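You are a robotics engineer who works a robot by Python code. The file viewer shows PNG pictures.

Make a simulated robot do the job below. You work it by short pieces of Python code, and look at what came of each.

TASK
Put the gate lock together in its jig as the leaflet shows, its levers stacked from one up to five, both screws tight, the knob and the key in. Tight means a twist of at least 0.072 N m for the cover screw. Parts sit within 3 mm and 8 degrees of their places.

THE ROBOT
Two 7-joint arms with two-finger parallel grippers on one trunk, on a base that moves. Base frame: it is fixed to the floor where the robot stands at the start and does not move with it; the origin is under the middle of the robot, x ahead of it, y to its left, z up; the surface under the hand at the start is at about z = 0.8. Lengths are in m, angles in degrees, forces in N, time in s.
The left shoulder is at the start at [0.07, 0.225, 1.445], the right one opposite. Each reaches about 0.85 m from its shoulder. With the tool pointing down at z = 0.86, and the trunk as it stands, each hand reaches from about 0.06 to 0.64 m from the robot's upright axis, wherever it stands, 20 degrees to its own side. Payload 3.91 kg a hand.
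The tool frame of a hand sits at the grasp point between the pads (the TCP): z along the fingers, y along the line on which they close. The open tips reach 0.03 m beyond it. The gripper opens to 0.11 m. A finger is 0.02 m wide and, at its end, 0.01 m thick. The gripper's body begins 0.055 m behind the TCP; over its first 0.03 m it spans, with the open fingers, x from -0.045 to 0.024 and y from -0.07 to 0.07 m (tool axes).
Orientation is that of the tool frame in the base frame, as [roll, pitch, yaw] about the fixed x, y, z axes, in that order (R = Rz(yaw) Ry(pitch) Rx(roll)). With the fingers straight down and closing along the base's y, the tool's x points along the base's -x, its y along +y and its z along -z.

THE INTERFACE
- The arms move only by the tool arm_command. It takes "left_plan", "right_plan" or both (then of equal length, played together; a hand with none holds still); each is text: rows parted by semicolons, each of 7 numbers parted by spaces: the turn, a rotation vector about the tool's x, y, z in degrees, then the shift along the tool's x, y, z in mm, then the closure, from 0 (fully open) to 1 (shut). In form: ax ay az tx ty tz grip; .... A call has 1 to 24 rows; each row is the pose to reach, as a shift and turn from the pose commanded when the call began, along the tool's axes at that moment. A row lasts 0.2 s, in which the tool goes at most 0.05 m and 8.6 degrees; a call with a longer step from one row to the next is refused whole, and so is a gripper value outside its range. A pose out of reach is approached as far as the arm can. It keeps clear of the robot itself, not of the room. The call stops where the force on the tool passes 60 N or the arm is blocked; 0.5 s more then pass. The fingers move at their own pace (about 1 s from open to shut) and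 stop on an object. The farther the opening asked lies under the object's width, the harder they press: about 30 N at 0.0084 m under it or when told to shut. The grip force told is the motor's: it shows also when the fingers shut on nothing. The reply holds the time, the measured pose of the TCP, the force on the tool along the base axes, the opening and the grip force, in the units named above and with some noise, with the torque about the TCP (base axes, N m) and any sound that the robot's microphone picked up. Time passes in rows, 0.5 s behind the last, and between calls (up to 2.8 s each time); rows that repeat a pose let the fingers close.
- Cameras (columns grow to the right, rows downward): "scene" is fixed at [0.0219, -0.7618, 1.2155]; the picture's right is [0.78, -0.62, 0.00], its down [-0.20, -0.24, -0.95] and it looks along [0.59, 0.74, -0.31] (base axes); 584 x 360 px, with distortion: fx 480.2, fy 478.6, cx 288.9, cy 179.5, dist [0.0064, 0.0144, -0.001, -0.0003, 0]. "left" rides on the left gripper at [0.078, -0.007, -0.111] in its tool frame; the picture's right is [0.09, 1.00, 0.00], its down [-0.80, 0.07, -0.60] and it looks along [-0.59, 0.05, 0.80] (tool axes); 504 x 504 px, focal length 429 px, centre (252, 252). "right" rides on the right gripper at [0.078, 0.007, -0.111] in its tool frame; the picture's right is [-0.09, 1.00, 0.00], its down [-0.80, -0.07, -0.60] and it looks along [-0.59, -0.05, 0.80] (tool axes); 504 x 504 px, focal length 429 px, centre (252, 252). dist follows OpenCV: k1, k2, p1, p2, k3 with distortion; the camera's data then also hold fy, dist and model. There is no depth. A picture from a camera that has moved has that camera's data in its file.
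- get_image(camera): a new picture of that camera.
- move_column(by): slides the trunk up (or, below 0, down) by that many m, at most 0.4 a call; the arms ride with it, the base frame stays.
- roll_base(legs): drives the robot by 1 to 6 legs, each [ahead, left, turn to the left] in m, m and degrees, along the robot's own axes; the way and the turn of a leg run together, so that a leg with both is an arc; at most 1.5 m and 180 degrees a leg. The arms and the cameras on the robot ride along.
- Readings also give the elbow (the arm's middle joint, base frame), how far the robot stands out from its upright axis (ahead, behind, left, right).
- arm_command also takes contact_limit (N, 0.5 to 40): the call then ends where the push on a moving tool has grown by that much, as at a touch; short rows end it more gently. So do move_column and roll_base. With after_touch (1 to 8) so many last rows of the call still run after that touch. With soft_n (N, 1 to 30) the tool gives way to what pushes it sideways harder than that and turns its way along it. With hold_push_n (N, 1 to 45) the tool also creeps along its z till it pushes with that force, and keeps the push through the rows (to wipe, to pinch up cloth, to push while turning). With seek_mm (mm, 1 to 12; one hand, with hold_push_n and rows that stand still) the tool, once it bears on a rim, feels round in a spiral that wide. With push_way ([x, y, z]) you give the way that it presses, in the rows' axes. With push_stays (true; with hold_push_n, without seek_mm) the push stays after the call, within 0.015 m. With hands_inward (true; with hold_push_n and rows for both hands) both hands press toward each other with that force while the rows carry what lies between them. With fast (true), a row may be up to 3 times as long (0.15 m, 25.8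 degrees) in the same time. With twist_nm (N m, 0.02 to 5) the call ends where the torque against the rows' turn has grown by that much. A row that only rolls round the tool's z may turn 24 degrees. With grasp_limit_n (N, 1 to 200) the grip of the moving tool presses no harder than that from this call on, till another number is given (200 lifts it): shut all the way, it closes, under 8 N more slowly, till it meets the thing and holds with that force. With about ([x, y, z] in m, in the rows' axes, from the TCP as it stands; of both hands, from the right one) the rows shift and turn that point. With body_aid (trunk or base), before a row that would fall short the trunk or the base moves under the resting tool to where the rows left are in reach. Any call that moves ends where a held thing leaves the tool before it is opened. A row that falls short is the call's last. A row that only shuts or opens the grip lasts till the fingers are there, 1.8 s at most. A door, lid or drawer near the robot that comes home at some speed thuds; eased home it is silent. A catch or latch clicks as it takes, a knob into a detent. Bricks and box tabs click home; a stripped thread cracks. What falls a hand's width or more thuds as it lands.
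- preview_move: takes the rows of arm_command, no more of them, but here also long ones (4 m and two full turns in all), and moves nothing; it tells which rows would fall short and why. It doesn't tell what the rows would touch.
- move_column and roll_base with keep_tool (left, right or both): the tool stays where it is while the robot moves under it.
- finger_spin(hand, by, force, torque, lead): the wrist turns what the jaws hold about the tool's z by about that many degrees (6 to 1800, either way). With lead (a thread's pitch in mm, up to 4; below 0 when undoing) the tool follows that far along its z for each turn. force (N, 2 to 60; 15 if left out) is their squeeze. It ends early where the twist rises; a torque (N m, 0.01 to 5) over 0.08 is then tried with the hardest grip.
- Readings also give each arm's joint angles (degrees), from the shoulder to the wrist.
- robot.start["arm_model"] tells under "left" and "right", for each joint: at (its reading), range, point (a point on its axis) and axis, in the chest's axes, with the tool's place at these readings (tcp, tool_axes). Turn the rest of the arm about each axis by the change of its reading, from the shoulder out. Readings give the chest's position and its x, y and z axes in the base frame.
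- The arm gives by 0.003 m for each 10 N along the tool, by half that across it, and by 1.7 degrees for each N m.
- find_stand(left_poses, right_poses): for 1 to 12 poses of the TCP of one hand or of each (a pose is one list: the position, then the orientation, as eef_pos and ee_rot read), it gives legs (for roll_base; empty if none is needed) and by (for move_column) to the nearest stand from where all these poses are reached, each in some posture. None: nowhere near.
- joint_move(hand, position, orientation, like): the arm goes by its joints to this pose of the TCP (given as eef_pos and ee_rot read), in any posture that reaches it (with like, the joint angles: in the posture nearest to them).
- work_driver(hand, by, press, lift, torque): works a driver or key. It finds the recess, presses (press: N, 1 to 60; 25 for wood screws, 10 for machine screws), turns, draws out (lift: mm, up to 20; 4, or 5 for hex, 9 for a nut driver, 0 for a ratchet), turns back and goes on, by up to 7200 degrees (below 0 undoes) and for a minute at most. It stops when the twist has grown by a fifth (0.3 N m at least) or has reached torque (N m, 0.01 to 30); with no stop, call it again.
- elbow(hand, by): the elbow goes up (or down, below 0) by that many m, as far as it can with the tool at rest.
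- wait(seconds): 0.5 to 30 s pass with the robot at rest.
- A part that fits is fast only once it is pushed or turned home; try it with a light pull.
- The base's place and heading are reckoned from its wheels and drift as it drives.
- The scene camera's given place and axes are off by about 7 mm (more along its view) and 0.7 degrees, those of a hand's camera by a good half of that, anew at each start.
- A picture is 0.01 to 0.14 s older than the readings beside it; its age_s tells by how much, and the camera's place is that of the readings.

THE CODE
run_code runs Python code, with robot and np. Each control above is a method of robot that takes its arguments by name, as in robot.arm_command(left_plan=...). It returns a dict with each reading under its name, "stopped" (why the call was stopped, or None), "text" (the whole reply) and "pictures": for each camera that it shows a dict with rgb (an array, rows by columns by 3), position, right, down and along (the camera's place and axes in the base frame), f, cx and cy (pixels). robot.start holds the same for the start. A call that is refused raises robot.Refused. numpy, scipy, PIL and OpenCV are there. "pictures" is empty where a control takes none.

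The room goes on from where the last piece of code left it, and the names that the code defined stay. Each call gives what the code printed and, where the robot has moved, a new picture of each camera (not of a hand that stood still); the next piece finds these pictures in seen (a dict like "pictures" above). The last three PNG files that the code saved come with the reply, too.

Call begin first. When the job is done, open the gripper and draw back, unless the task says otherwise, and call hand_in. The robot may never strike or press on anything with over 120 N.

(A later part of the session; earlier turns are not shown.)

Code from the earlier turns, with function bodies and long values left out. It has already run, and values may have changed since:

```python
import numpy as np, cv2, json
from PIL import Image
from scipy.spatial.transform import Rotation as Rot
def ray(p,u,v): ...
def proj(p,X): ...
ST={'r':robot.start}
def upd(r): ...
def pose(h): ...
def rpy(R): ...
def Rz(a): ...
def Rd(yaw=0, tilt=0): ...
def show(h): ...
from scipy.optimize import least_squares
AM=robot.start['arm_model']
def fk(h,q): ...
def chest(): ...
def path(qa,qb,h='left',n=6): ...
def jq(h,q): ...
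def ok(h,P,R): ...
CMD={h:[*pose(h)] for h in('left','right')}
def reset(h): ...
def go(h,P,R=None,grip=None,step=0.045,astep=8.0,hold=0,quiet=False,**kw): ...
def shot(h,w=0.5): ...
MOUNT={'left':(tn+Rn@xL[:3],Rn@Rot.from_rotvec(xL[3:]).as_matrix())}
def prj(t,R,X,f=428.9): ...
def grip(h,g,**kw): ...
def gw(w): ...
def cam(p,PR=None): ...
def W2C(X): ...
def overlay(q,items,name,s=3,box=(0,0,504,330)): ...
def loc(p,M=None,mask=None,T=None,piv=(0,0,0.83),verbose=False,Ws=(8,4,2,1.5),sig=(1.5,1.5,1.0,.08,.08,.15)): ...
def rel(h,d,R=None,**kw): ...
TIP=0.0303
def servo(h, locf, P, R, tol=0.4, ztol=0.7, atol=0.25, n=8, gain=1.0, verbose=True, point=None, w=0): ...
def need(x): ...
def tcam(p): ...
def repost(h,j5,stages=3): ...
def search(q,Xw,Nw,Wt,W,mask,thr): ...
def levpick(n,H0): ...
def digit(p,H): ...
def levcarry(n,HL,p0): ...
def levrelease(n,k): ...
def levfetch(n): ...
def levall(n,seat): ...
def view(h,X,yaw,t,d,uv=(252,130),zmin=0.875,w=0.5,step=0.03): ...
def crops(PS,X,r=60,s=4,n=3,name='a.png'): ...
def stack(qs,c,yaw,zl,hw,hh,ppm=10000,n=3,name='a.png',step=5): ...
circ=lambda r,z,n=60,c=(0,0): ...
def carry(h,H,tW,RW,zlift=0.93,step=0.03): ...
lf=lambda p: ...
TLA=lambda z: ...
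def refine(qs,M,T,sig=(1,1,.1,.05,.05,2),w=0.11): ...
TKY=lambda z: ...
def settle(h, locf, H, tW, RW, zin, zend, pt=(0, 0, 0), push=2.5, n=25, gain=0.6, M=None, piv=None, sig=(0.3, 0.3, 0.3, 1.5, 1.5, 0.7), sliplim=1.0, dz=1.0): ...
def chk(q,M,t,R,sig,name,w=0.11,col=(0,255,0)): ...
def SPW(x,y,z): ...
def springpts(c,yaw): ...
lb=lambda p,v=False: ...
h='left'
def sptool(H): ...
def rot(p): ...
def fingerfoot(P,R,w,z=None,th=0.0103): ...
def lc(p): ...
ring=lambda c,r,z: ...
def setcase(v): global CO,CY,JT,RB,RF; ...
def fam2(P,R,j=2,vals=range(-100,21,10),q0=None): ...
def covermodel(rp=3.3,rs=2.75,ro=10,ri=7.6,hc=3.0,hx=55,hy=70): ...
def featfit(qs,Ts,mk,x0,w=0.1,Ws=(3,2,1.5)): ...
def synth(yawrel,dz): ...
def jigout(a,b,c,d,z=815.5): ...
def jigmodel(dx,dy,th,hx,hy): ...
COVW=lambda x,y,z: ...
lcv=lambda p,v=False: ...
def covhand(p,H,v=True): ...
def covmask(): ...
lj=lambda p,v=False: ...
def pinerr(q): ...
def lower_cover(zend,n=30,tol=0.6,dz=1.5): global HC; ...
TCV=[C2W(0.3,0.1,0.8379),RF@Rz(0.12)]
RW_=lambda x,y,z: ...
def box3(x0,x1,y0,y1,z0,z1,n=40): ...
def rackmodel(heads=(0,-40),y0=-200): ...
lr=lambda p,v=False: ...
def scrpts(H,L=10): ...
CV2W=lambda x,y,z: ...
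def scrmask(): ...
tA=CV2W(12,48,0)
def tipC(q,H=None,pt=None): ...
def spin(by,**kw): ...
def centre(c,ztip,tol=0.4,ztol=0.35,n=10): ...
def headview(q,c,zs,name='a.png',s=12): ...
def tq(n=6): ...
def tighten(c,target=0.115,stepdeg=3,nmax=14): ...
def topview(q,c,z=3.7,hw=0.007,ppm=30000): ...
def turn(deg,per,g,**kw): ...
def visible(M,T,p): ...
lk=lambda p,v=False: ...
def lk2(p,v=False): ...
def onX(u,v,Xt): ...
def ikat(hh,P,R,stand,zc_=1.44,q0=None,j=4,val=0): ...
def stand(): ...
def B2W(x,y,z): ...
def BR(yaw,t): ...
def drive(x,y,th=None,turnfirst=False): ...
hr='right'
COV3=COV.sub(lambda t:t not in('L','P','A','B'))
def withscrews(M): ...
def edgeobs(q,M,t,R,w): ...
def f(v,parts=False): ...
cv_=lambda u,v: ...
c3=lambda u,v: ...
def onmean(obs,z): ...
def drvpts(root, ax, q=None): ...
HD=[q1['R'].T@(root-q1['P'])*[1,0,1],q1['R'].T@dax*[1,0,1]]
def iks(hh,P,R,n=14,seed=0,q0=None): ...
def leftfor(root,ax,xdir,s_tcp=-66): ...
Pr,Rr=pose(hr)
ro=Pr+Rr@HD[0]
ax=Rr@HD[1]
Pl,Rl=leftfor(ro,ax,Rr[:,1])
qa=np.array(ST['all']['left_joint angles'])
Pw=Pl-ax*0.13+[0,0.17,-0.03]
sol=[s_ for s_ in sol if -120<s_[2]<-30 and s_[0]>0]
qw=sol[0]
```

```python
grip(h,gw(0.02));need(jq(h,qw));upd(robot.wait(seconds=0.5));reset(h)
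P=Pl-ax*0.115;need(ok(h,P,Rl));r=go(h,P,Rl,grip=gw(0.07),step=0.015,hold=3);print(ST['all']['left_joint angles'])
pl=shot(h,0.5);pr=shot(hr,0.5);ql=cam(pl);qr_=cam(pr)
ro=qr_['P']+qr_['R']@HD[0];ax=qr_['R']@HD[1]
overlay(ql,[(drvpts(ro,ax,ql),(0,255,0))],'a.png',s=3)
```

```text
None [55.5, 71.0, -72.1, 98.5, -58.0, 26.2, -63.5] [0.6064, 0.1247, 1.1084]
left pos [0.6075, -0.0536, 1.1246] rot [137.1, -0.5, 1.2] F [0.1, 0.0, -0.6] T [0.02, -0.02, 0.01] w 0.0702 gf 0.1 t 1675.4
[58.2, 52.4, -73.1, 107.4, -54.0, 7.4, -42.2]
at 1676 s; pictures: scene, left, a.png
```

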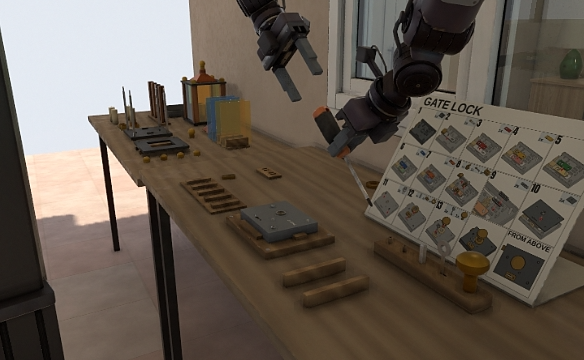

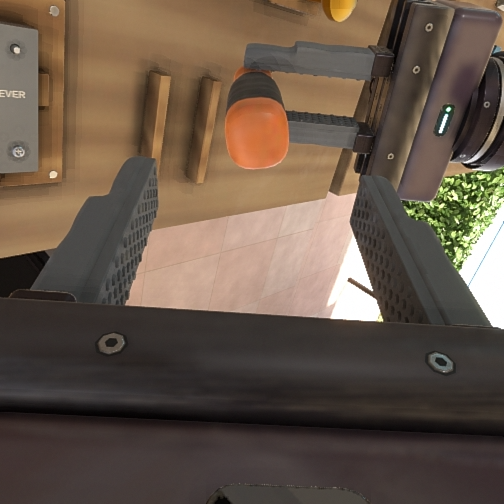

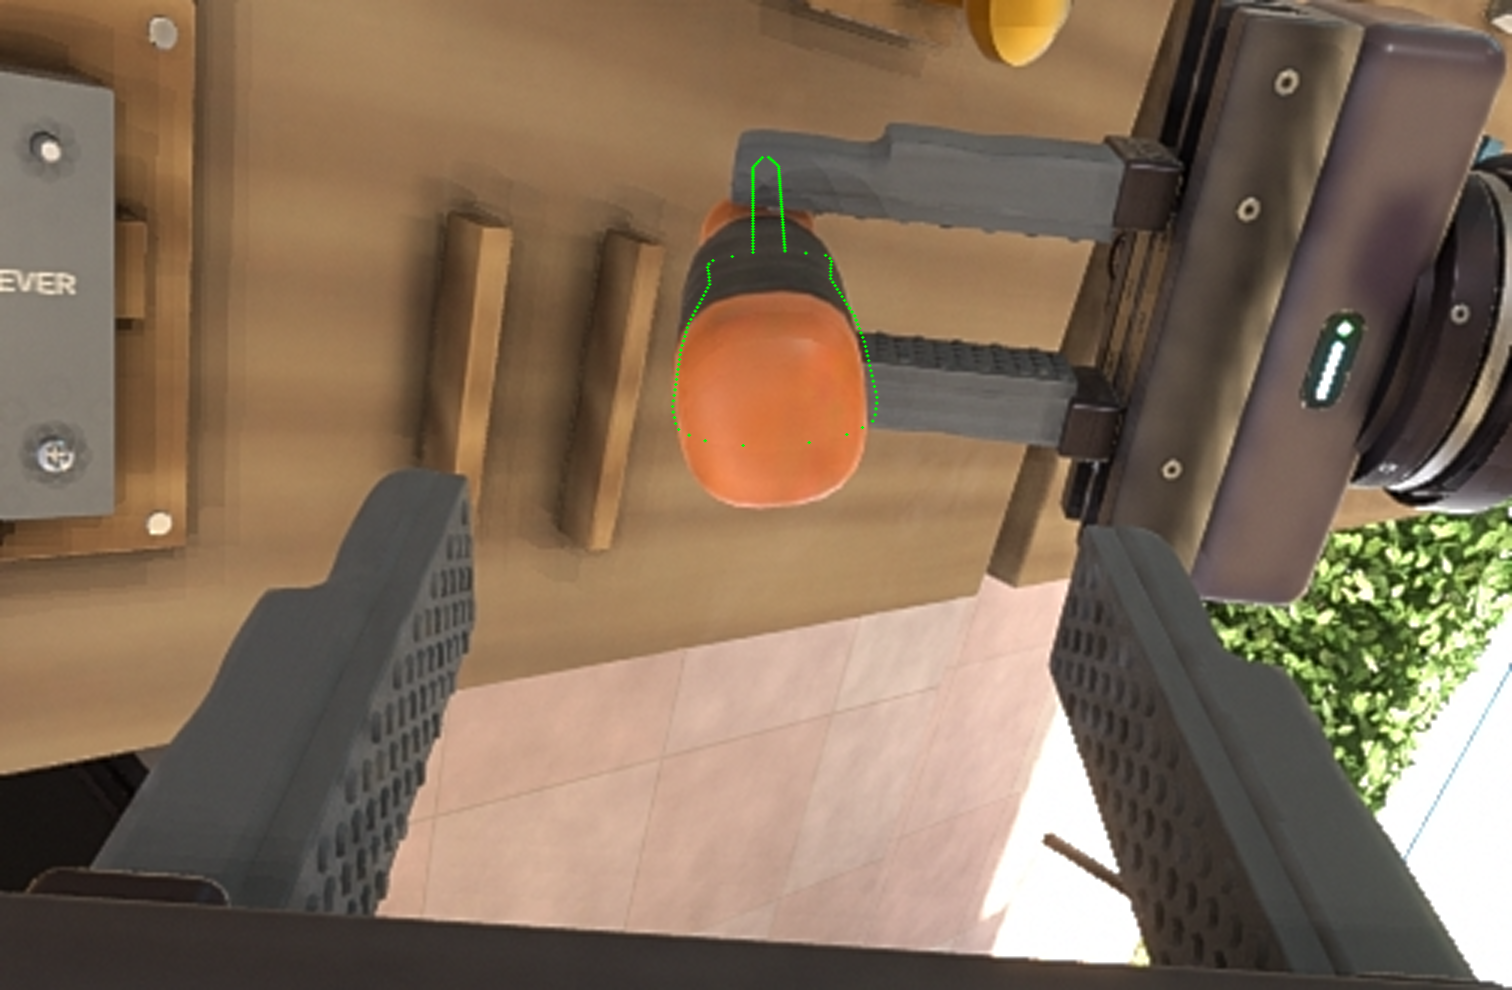

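```python
yl=ql['R'][:,1]
ro2=ro-yl*0.0020;ax2=ax-yl*0.013;ax2/=np.linalg.norm(ax2)
Pl,Rl=leftfor(ro2,ax2,qr_['R'][:,1],s_tcp=-62)
grip(h,gw(0.046))
need(ok(h,Pl,Rl));r=go(h,Pl-ax2*0.085,Rl,step=0.01,hold=1,quiet=True)
r=go(h,Pl,Rl,step=0.005,hold=3,contact_limit=3);print(ST['all']['left_joint angles'])
pl=shot(h,0.5);pr=shot(hr,0.5);ql=cam(pl);qr_=cam(pr)
print(ql['R'].T@(ro2-ql['P'])*1000,ql['R'].T@ax2)
def fingerbox(P,R,w):
    o=[]
    for s in(-1,1):
        for x in(-.01,.01):
            for y in(w/2,w/2+0.0103): o+=[[x,s*y,z] for z in np.linspace(0,TIP,14)]
    return P+np.array(o)@R.T
a=overlay(ql,[(drvpts(ro2,ax2,ql),(0,255,0))],None,s=3,box=(100,0,420,330))
b=overlay(qr_,[(fingerbox(ql['P'],ql['R'],0.046),(255,0,0)),(drvpts(ro2,ax2,qr_),(0,255,0))],None,s=3,box=(100,0,420,330))
Image.fromarray(np.hstack([a,b])).save('a.png')
```

```text
left pos [0.6086, -0.1381, 1.0379] rot [137.5, -0.4, 1.2] F [-0.4, -0.1, 0.1] T [-0.03, -0.02, 0.0] w 0.0461 gf 0.1 t 1683.2
[52.3, 35.9, -79.3, 93.8, -45.9, -1.2, -47.4]
[-2.9832 -1.8689 60.4595] [-0.007  -0.0055  1.    ]
at 1684 s; pictures: scene, left, a.png
```

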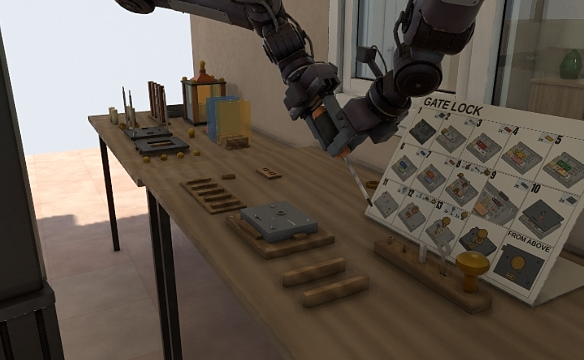

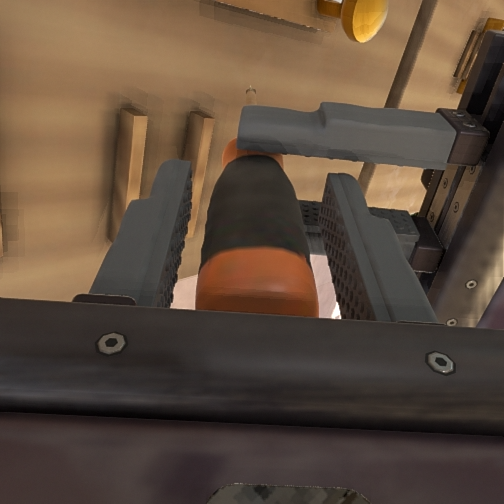

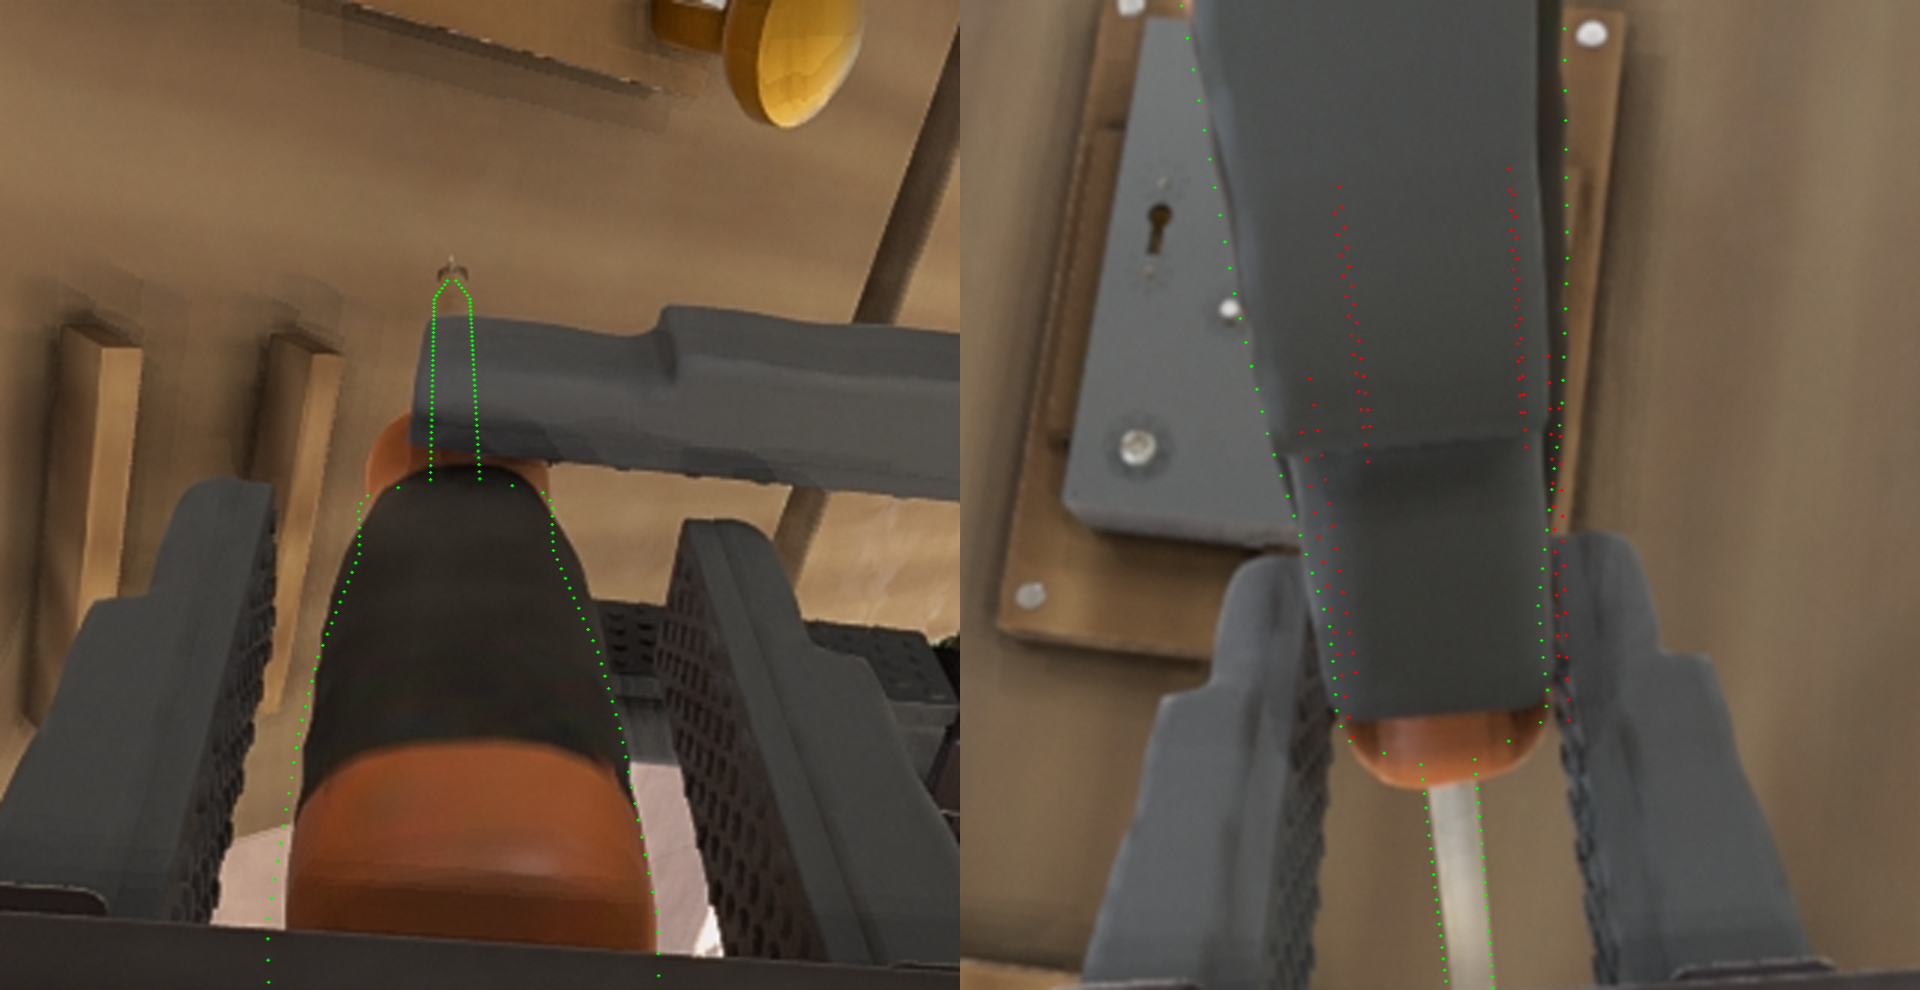

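```python
def tool_on(p,u,v,axis,val):
    t=tcam(p);d=ray(t,u,v);o=np.array(t['position']);return (o+d*(val/1000-o[axis])/d[axis])*1000
cL=lambda u,v:(100+(u+.5)/3-.5,(v+.5)/3-.5);cR=lambda u,v:(100+(u-960+.5)/3-.5,(v+.5)/3-.5)
print('driver in right tool',HD[0]*1000,HD[1])
# left finger's outer face: tip part is 23+10.3 mm from the left axis
zf=22.1+1.9-33.3
for nm,(a,b),zz in(('tip',((1337,720),(1545,704)),zf),('step',((1293,460),(1545,436)),zf-1.5),('shoulder',((1278,440),(1548,412)),zf-6),('upper',((1195,20),(1537,20)),zf-8)):
    A_,B_=tool_on(pr,*cR(*a),2,zz),tool_on(pr,*cR(*b),2,zz);print(nm,np.round((A_+B_)/2,1),round(np.linalg.norm(A_-B_),1))
print('tip in left tool',[np.round(tool_on(pl,*cL(452,262),2,z),1) for z in(158,161,164)])
for a,b in(((287,880),(655,900)),((303,770),(622,770)),((367,470),(549,485))):
    print([np.round((tool_on(pl,*cL(*a),0,x)+tool_on(pl,*cL(*b),0,x))/2,1) for x in(3,)],np.round(np.linalg.norm(tool_on(pl,*cL(*a),0,3)-tool_on(pl,*cL(*b),0,3)),1))
print(qr_['R'].T@ql['R'])
```

```text
driver in right tool [-16.0139   0.      22.1307] [-0.9992 -0.      0.0407]
tip [12.5  1.  -9.3] 19.6
step [ 39.5   1.4 -10.8] 20.5
shoulder [ 43.2   1.2 -15.3] 20.7
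upper [ 70.6   0.9 -17.3] 21.4
tip in left tool [array([  0.6,  -2.6, 158. ]), array([ -0.2,  -2.6, 161. ]), array([ -1. ,  -2.5, 164. ])]
[array([  3. ,  -1. , -29.8])] 30.0
[array([  3. ,  -1.5, -13.6])] 29.5
[array([ 3. , -1.9, 50.1])] 24.0
[[ 0.0069 -0.048  -0.9988]
 [ 1.     -0.0013  0.007 ]
 [-0.0016 -0.9988  0.048 ]]
at 1684 s; pictures: none, as the robot has not moved
```

```python
Rc=CMD[h][1];r=rel(h,Rc@np.array([-0.8,-1.35,0]),Rc@Rot.from_rotvec([0.46,0,0],degrees=True).as_matrix(),step=0.001,hold=3)
pl=shot(h,0.5);pr=shot(hr,0);ql=cam(pl);print(ql['R'].T@(ro2-ql['P'])*1000,ql['R'].T@ax2)
def axline(t,x=0,y=0): return np.array([[x,y,z] for z in np.arange(-40,162,4)])/1000
tl=tcam(pl);a=overlay(tl,[(drvpts(np.array([0,0,0.061]),np.array([0,0,1.]),tl),(0,255,0))],None,s=3,box=(100,0,420,330))
tr=tcam(pr);fb=np.array([[x,y,zf] for x in np.arange(12,40,2.) for y in(-10,10)])/1000
b=overlay(tr,[(fb,(255,0,0))],None,s=3,box=(100,0,420,330))
Image.fromarray(np.hstack([a,b])).save('a.png')
```

```text
[-1.9944  0.4666 61.9241] [-0.0042  0.0069  1.    ]
at 1686 s; pictures: scene, a.png
```

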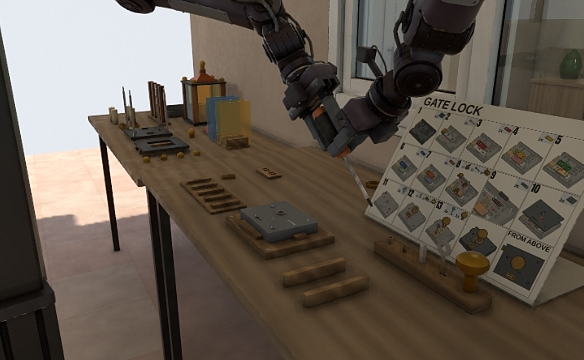

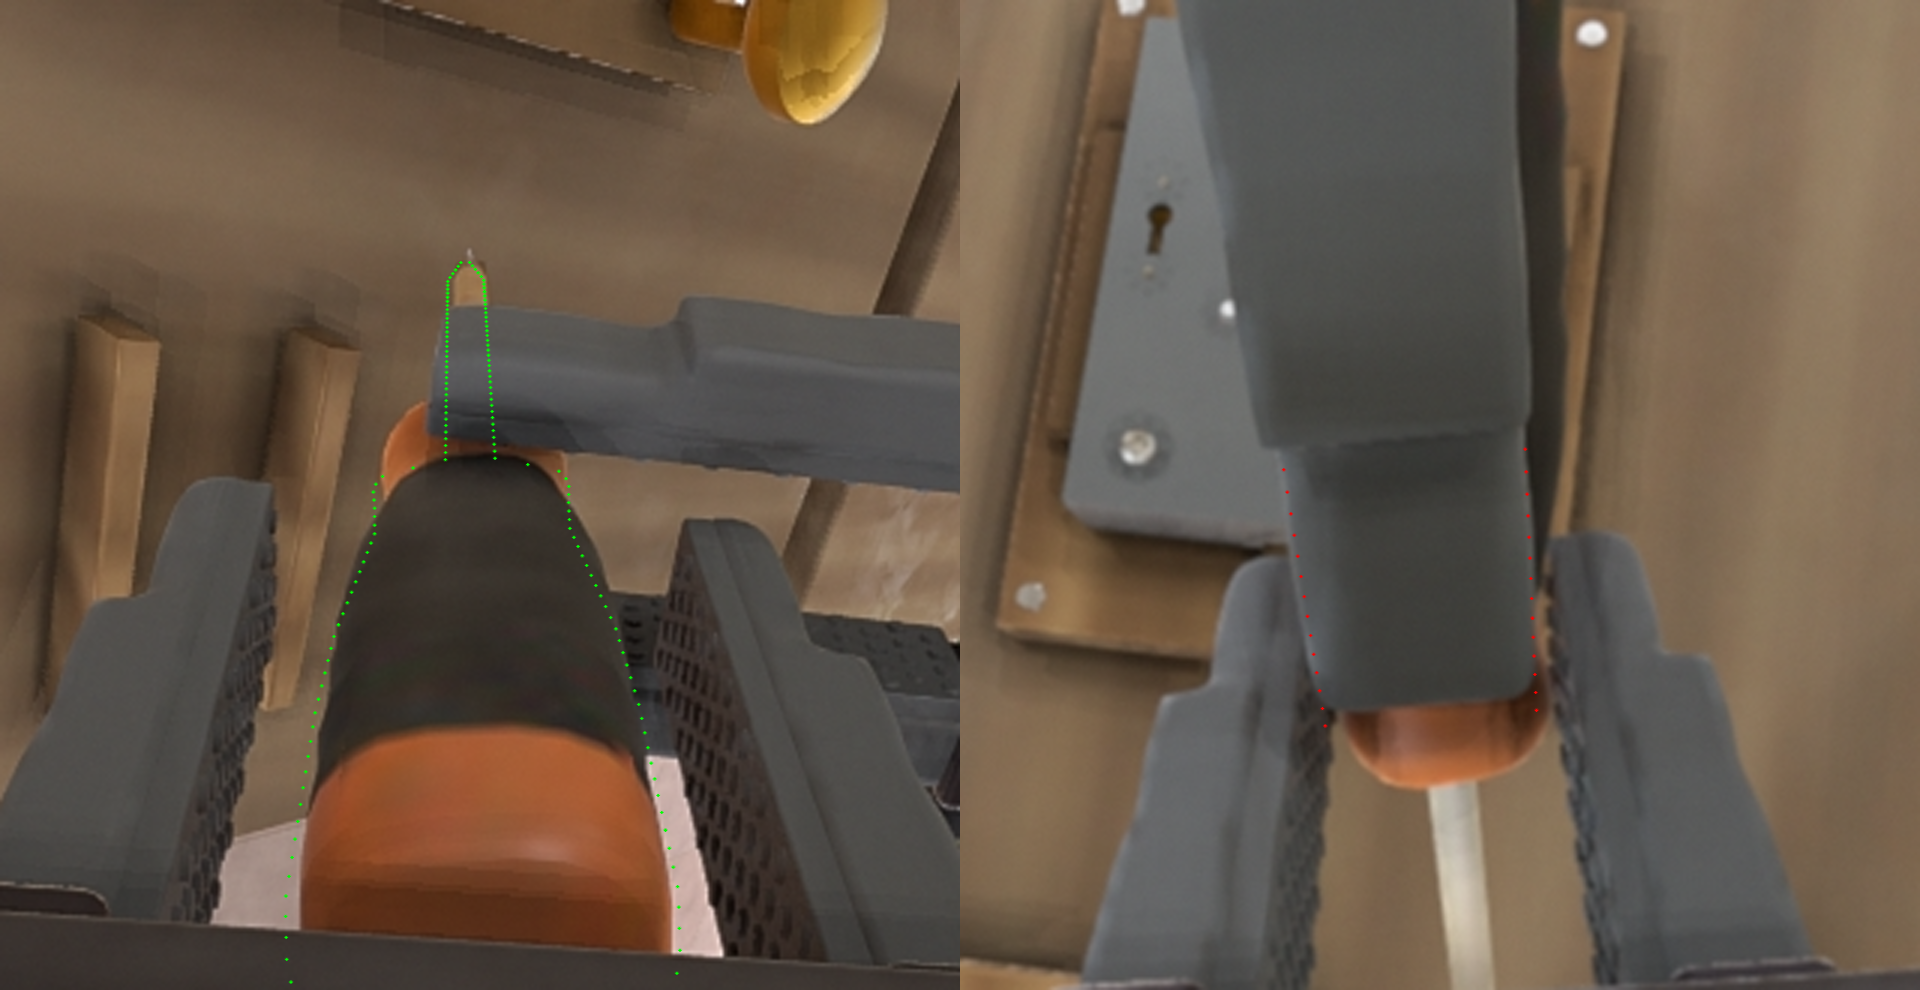

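```python
r=grip(h,1.0,grasp_limit_n=200);show(h);show(hr)
need(0.024<r['left_grip_width']<0.034 and r['left_grip_force']>20)
upd(robot.wait(seconds=0.5))
HO=dict(Pl=pose(h)[0].copy(),Rl=pose(h)[1].copy(),Pr=pose(hr)[0].copy(),Rr=pose(hr)[1].copy(),stand=stand().copy(),ql=ST['all']['left_joint angles'],qr=ST['all']['right_joint angles'],pl=shot(h,0),pr=shot(hr,0))
r=grip(hr,gw(0.055));show(h);pa=shot(h,0.5)
r=rel(hr,CMD[hr][1]@np.array([0,0,-25.]),step=0.005,hold=2,contact_limit=3);need(not r['stopped']);prs=[shot(hr,0.5)]
r=rel(hr,CMD[hr][1]@np.array([-60,0,-50.]),step=0.01,hold=2);prs.append(shot(hr,0.5))
pb=shot(h,0.5);show(h)
tl=tcam(pb);a=overlay(tl,[(drvpts(np.array([0,0,0.061]),np.array([0,0,1.]),tl),(0,255,0))],None,s=3,box=(100,0,420,330))
b=overlay(cam(prs[1]),[],None,s=3,box=(100,0,420,330))
Image.fromarray(np.hstack([a,b])).save('a.png')
```

```text
left pos [0.6074, -0.1361, 1.0377] rot [138.2, -0.1, 1.3] F [0.2, -0.1, 0.1] T [-0.03, -0.03, 0.01] w 0.0291 gf 30.0 t 1686.8
right pos [0.6092, -0.1826, 1.0196] rot [179.9, -44.6, 91.1] F [0.1, 0.1, -0.9] T [0.0, 0.01, 0.01] w 0.0267 gf 30.0 t 1686.8
left pos [0.6072, -0.1361, 1.0372] rot [138.3, -0.2, 1.2] F [0.5, -0.9, -0.2] T [0.04, 0.02, -0.02] w 0.0291 gf 30.0 t 1688.3
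left pos [0.6073, -0.1363, 1.0373] rot [138.3, -0.2, 1.2] F [-0.3, -1.2, 0.1] T [0.02, 0.01, 0.04] w 0.0291 gf 30.0 t 1694.0
at 1694 s; pictures: scene, right, left, a.png
```

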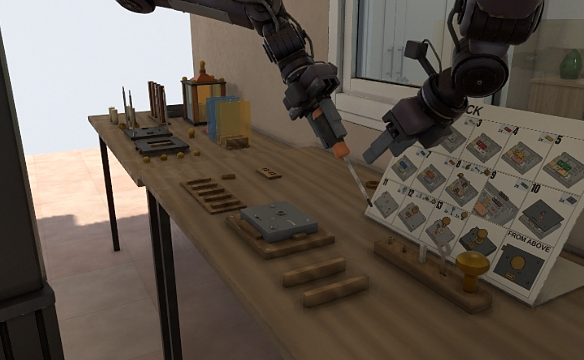

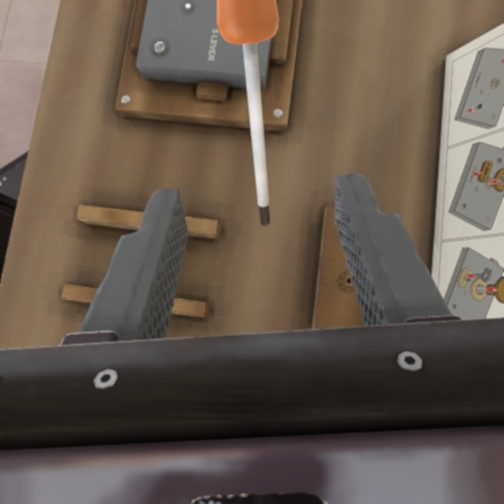

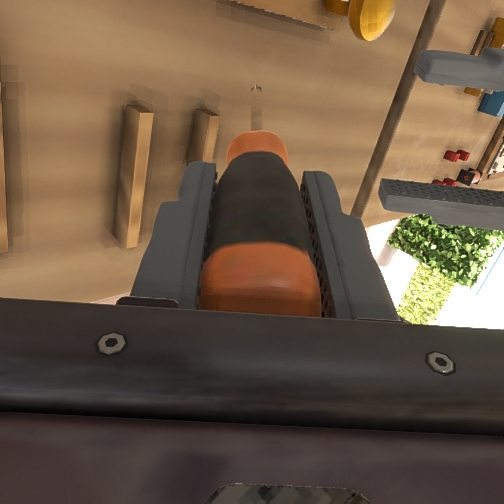

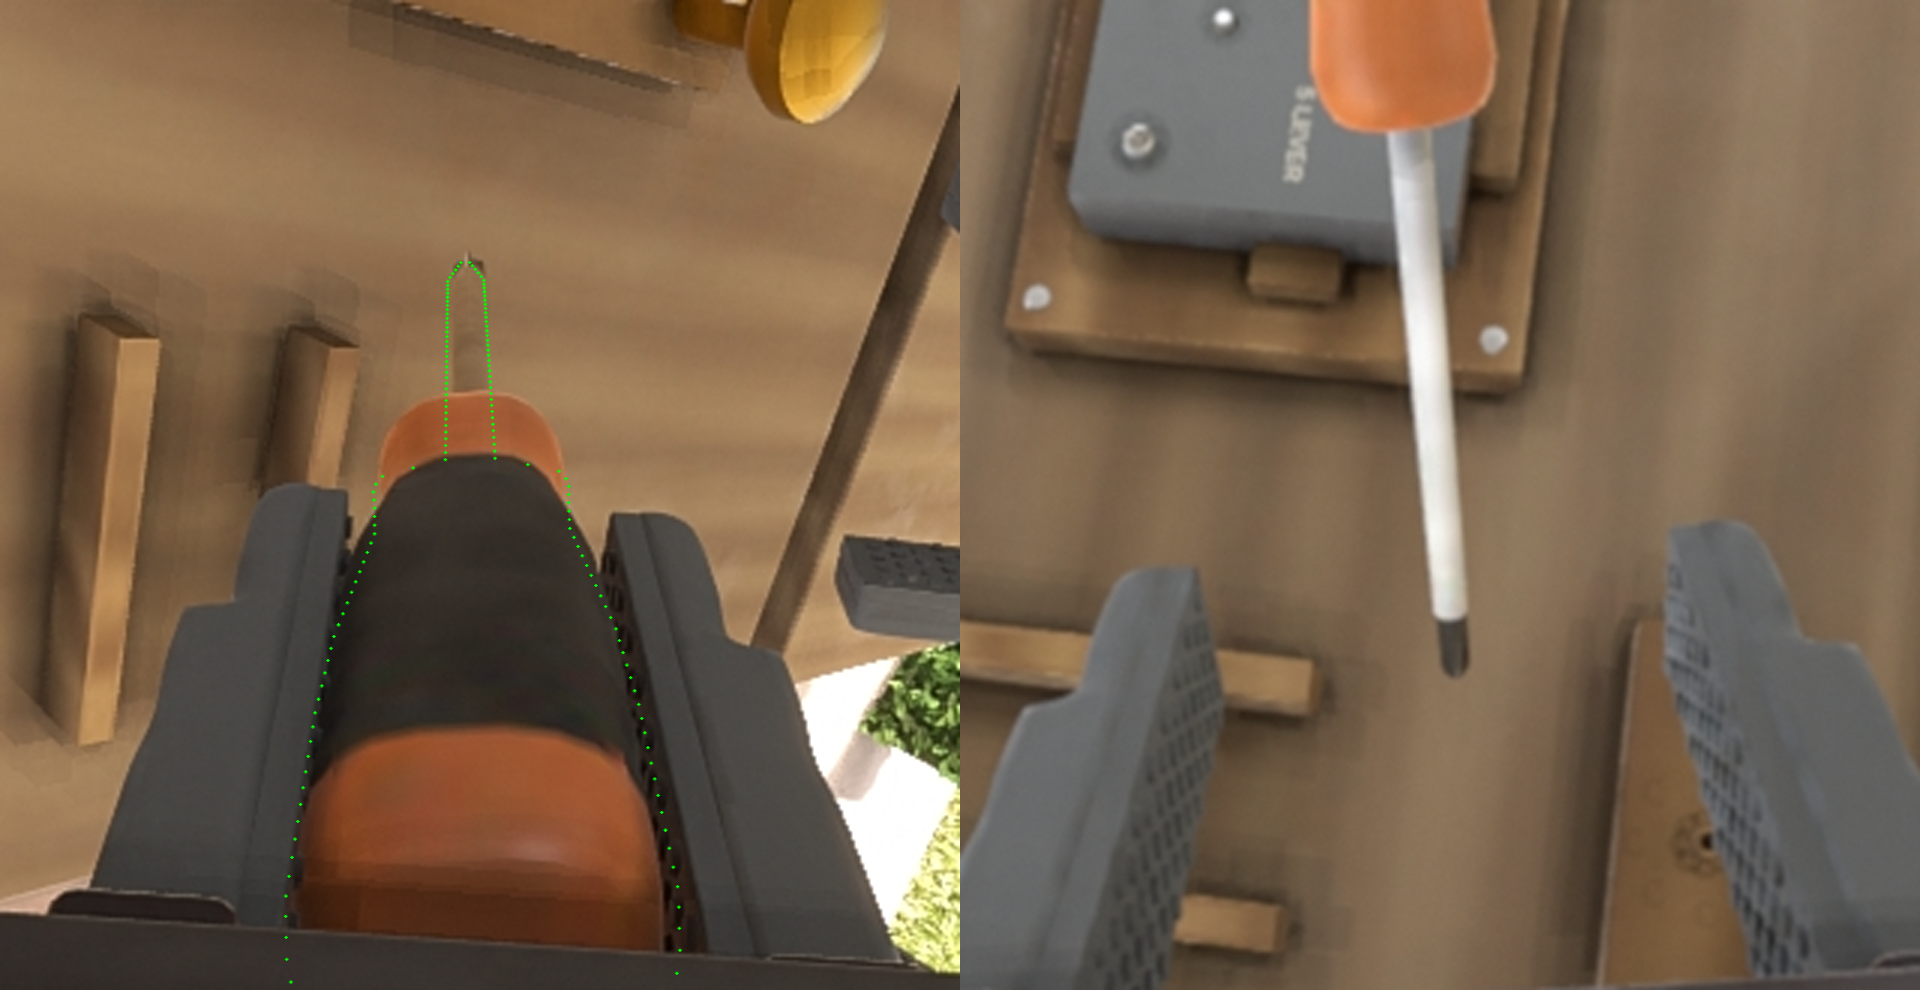

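```python
qL=cam(pb);qR=cam(prs[1])
def ray_in_left(u,v,yv=0.0):
    o=qL['R'].T@(np.array(qR['position'])-qL['P']);d=qL['R'].T@ray(qR,u,v);return (o+d*(yv-o[1])/d[1])*1000
print('tip',ray_in_left(*cR(1457,676)),'root',ray_in_left(*cR(1410,122)))
for P,R in((B2W(0.42,-0.26,1.0),BR(270,-10)),(B2W(0.42,-0.27,1.0),BR(175,0)),(B2W(0.42,-0.25,0.99),BR(80,15))):
    need(ok(hr,P,R));r=go(hr,P,R,grip=0.0,step=0.02,hold=1,quiet=True);need(not r['stopped']);print(ST['all']['right_joint angles'])
Rv=Rd(180,0);P=np.r_[tA[:2],1.05]
need(ok(h,P,Rv));r=go(h,P,Rv,step=0.012,astep=4,hold=2);print(ST['all']['left_joint angles'])
p=shot(h,0.5)
def drvmask():
    m=np.zeros((504,504),np.uint8)
    for z0,z1,r_ in((-45,66,19),(60,166,5)):
        pts=np.concatenate([circ(r_,z,16) for z in(z0,z1)]);cv2.fillConvexPoly(m,cv2.convexHull(np.round(prj(*MOUNT[h],pts)).astype(np.int32)),1)
    return m>0
q=cam(p);overlay(q,[(TCV[0]+COV3.X@TCV[1].T,(0,255,0))],'a.png',s=3)
```

```text
tip [ -1.4359   0.     164.7822] root [-1.5377  0.     62.4676]
[88.8, 55.5, -125.6, 101.4, -47.0, 0.0, -136.9]
[78.2, 54.6, -109.9, 100.4, -62.0, -11.8, -41.3]
[63.2, 61.9, -95.0, 99.9, -52.6, -6.1, 42.3]
left pos [0.5938, 0.0191, 1.05] rot [-179.9, -0.5, 0.4] F [0.6, -0.1, -0.6] T [-0.02, 0.02, 0.0] w 0.0291 gf 29.6 t 1706.1
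[75.1, 37.2, -96.1, 101.4, -77.3, -15.0, -27.3]
at 1707 s; pictures: scene, right, left, a.png
```

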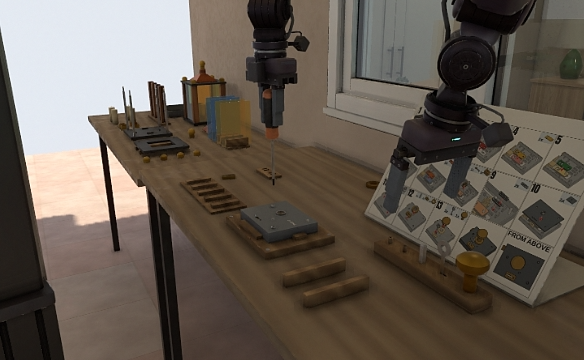

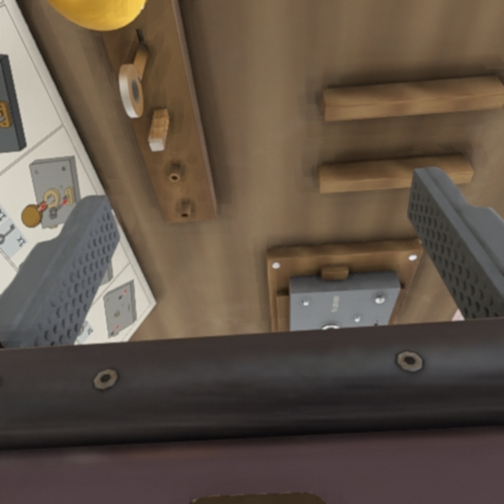

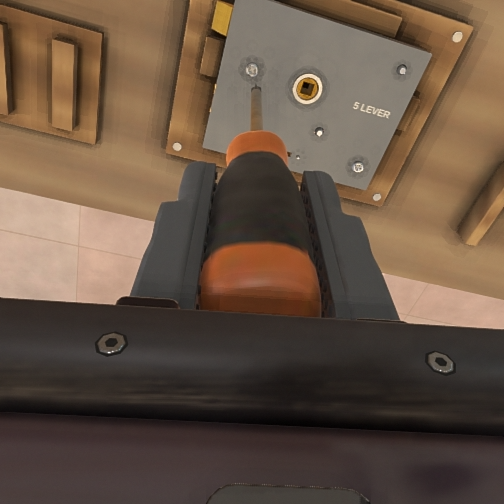

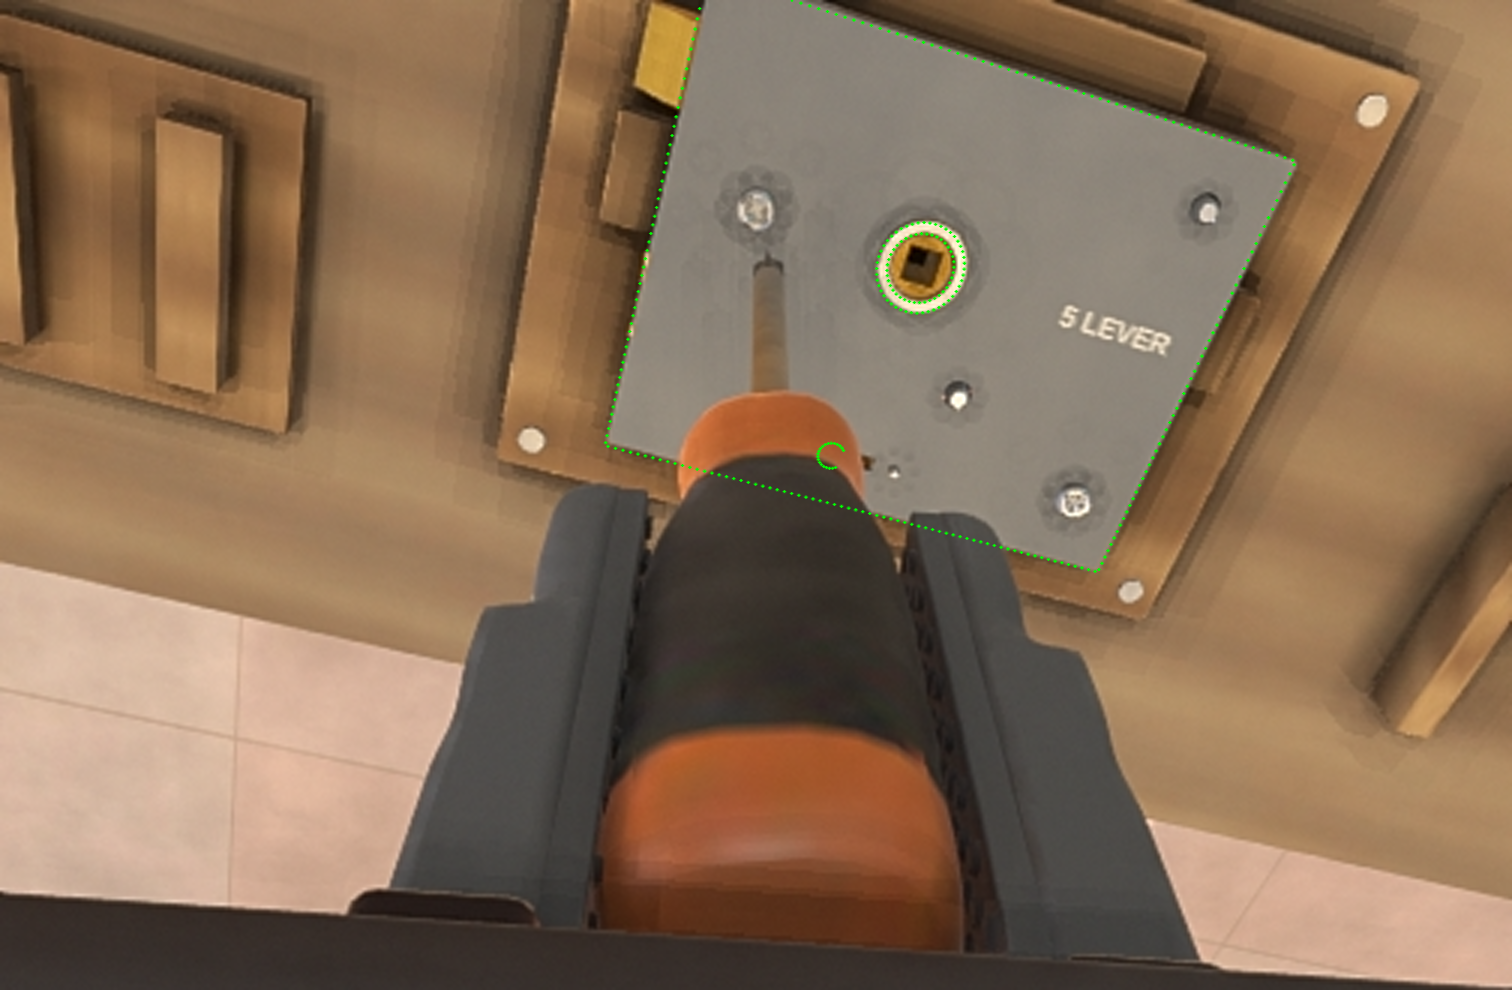

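```python
def ld(p,v=False): return loc(p,visible(COV3,TCV,p),T=TCV,piv=(0,0,0),mask=drvmask(),sig=(2,2,1,.08,.08,.3),verbose=v,Ws=(6,3,2,1.5))
q=ld(p,True);v=q['st']['v'];TCV=[TCV[0]+TCV[1]@np.array([v[0],v[1],0])/1000,TCV[1]@Rz(v[5])];tA=CV2W(12,48,0);tB=CV2W(-36.2,-53.9,0);CYc=rpy(TCV[1])[2]
pv=view(hr,tA+[0,0,0.006],CYc+90,28,0.255,uv=(252,190),zmin=0.885,step=0.015);print(pv['q'],pv['tp'],pv['tp']-tA)
TIPD=np.array([0.3,0,164.8])/1000
q,okk=servo(h,ld,tA+[0,0,0.0037+0.02],Rv,tol=1.0,ztol=3,atol=0.4,gain=0.9,n=2,point=TIPD)
q,okk=servo(h,ld,tA+[0,0,0.0037+0.007],Rv,tol=0.6,ztol=1.5,atol=0.3,gain=0.65,n=7,point=TIPD)
def lrr(p,v=False): return loc(p,visible(COV3,TCV,p),T=TCV,piv=(0,0,0),sig=(3,3,2,.08,.08,.4),verbose=v,Ws=(8,4,2,1.5))
def watch(c,q,name='a.png'):
    qr=lrr(shot(hr,0),True);X=q['P']+q['R']@TIPD;ims=[]
    for qq,r_,s in((q,20,20),(qr,40,10)):
        u,v=np.round(proj(qq,c+[0,0,0.008])).astype(int)
        ims.append(overlay(qq,[(c+circ(3.4,3.7,24),(0,255,0)),(X+circ(0.8,0,10),(255,0,0))],None,s=s,box=(u-r_,v-r_,u+r_,v+r_)))
    Image.fromarray(np.hstack(ims)).save(name);return qr
qr=watch(tA,q);print(ST['all']['left_joint angles'])
```

```text
loc 208 207 0.09 [ 0.37 -0.43 -0.13 -0.   -0.01 -0.29] [0.12 0.08 0.3  0.08 0.08 0.1 ]
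[51.8, 23.3, -95.5, 84.5, -36.8, -18.3, 54.3] [ 0.5738 -0.0668  0.9277] [-0.0207 -0.0885  0.0898]
  servo [ -1.34   1.16 -24.32] [-0.07  0.44 -0.38] 157 0.08
  servo [ 0.39  0.72 -1.01] [0.33 0.09 0.1 ] 144 0.09
  servo [  0.4    0.73 -13.99] [0.33 0.09 0.09] 144 0.09
  servo [ 1.46 -1.29 -5.97] [-0.46 -0.24  0.14] 146 0.1
  servo [-0.75  0.69 -2.67] [ 0.32 -0.22  0.14] 143 0.09
  servo [-0.01 -0.76 -0.58] [-0.1   0.04  0.15] 144 0.07
  servo [-0.09 -0.78 -0.51] [-0.11  0.08  0.12] 144 0.09
  servo [-0.47 -0.14  0.04] [-0.04 -0.02  0.13] 144 0.07
loc 294 279 0.18 [-0.56 -1.95  0.56  0.03  0.    0.07] [0.04 0.17 0.1  0.06 0.07 0.06]
[74.5, 35.6, -101.9, 97.4, -70.6, -15.3, -30.4]
at 1717 s; pictures: scene, right, left, a.png
```

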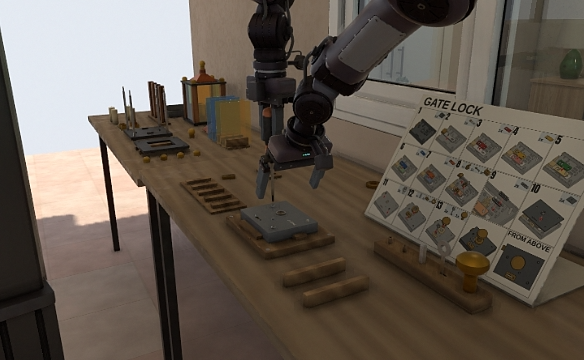

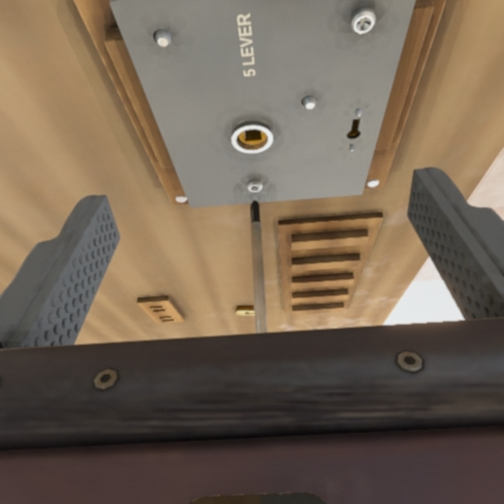

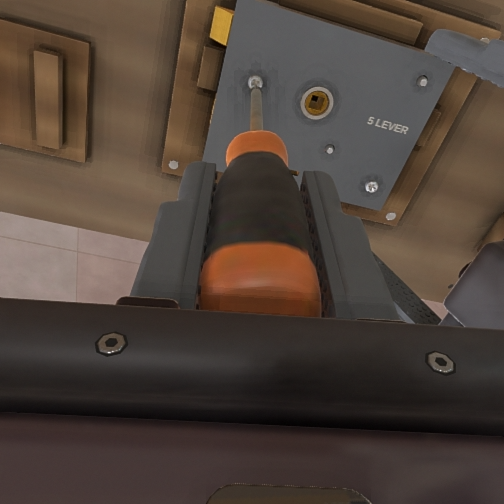

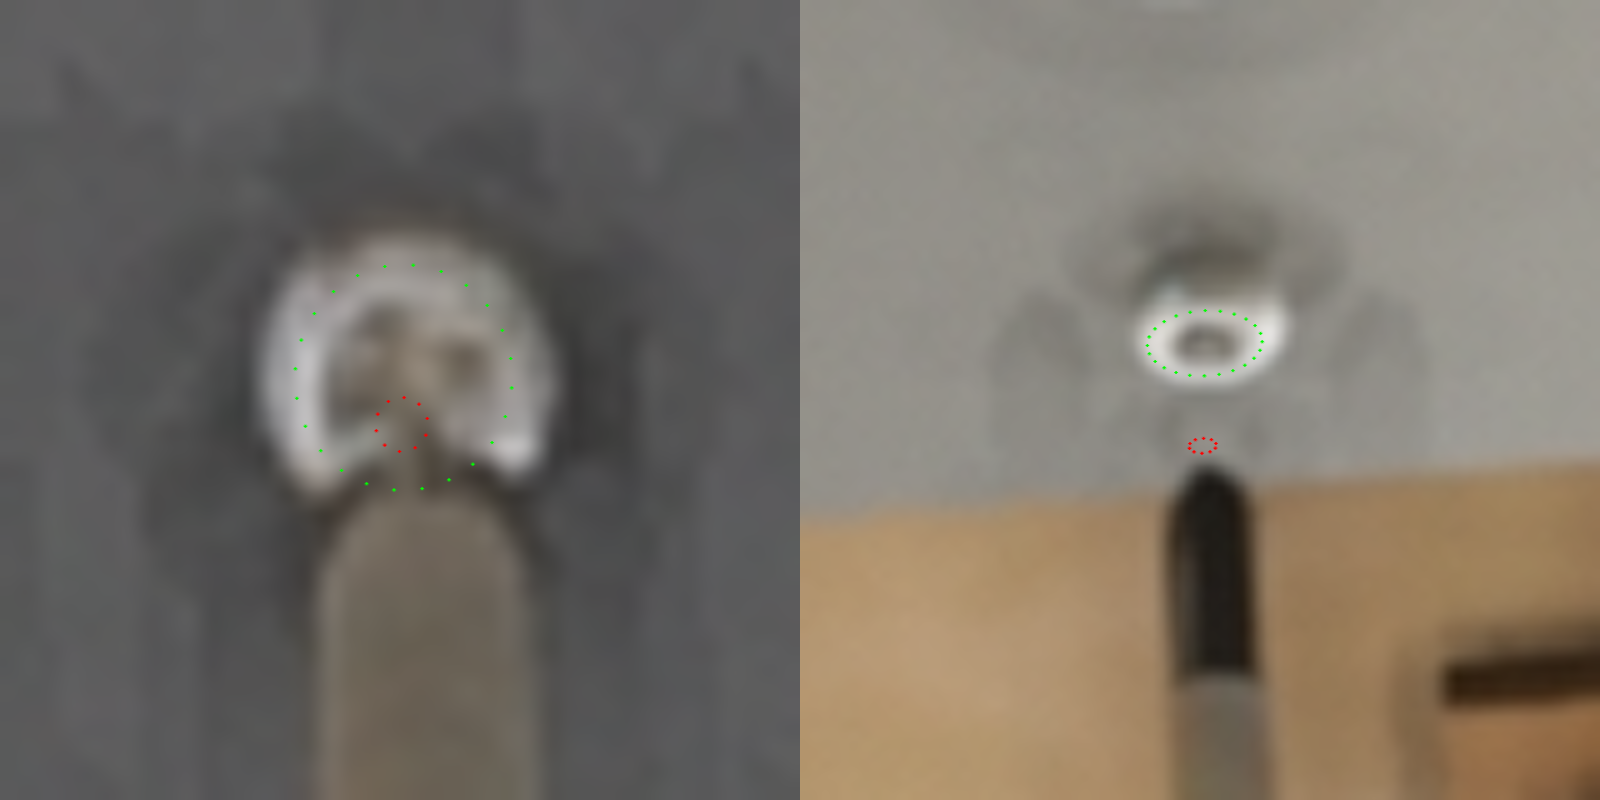

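```python
TIPD=np.array([0.3,0.4,163.5])/1000
r=rel(hr,Rz(CYc)@np.array([0,-55,0.]),step=0.012,hold=2)
q,okk=servo(h,ld,tA+[0,0,0.0037+0.006],Rv,tol=0.6,ztol=1.5,atol=0.3,gain=0.65,n=5,point=TIPD)
pre_l=shot(h,0)
def wd(by,**kw):
    r=robot.work_driver(hand=h,by=by,**kw);ST['all'].pop(h+'_mean force',None);upd(r)
    for l in r['text'].split('\n'):
        k=l.split(':')[0]
        if not(k.startswith(('left_','right_','clock','trunk travel','robot x','stands out','chest ','stops so far')) or 'joints allow' in k): print('  >>',l[:400])
    show(h);upd(robot.wait(seconds=0.5));reset(h);show(h);print(ST['all'][h+'_joint angles']);return r
r=wd(150,press=10,lift=4,torque=0.12)
p=shot(h,0);q=ld(p,True);print(TCV[1].T@(q['P']+q['R']@TIPD-tA)*1000);qr=watch(tA,q)
```

```text
servo [-0.5   0.27 -2.2 ] [-0.05 -0.02  0.12] 145 0.07
  servo [-0.46  0.92 -1.39] [-0.04 -0.01  0.15] 144 0.08
  servo [ 0.21 -0.09  0.11] [-0.05  0.13  0.11] 145 0.08
  >> turned: 20.0
  >> stopped: the twist has grown
left pos [0.5935, 0.0199, 1.0016] rot [-179.6, 0.6, -103.4] F [0.1, 0.3, 0.6] T [-0.04, 0.02, -0.02] w 0.0291 gf 30.6 t 1739.4
left pos [0.593, 0.0198, 1.0016] rot [-179.5, 0.7, -103.5] F [-0.7, 0.1, -1.3] T [0.01, 0.0, -0.02] w 0.0291 gf 30.0 t 1740.0
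[83.7, 31.5, -116.8, 98.3, -61.0, -10.5, -128.7]
loc 172 172 0.13 [ 0.95 -0.63  0.3   0.    0.   -0.07] [0.07 0.1  0.28 0.08 0.08 0.09]
[-0.1112 -0.3835  0.6952]
loc 302 280 0.2 [-1.31 -2.67  0.04  0.    0.01  0.12] [0.05 0.27 0.12 0.06 0.07 0.07]
at 1740 s; pictures: scene, right, left, a.png
```

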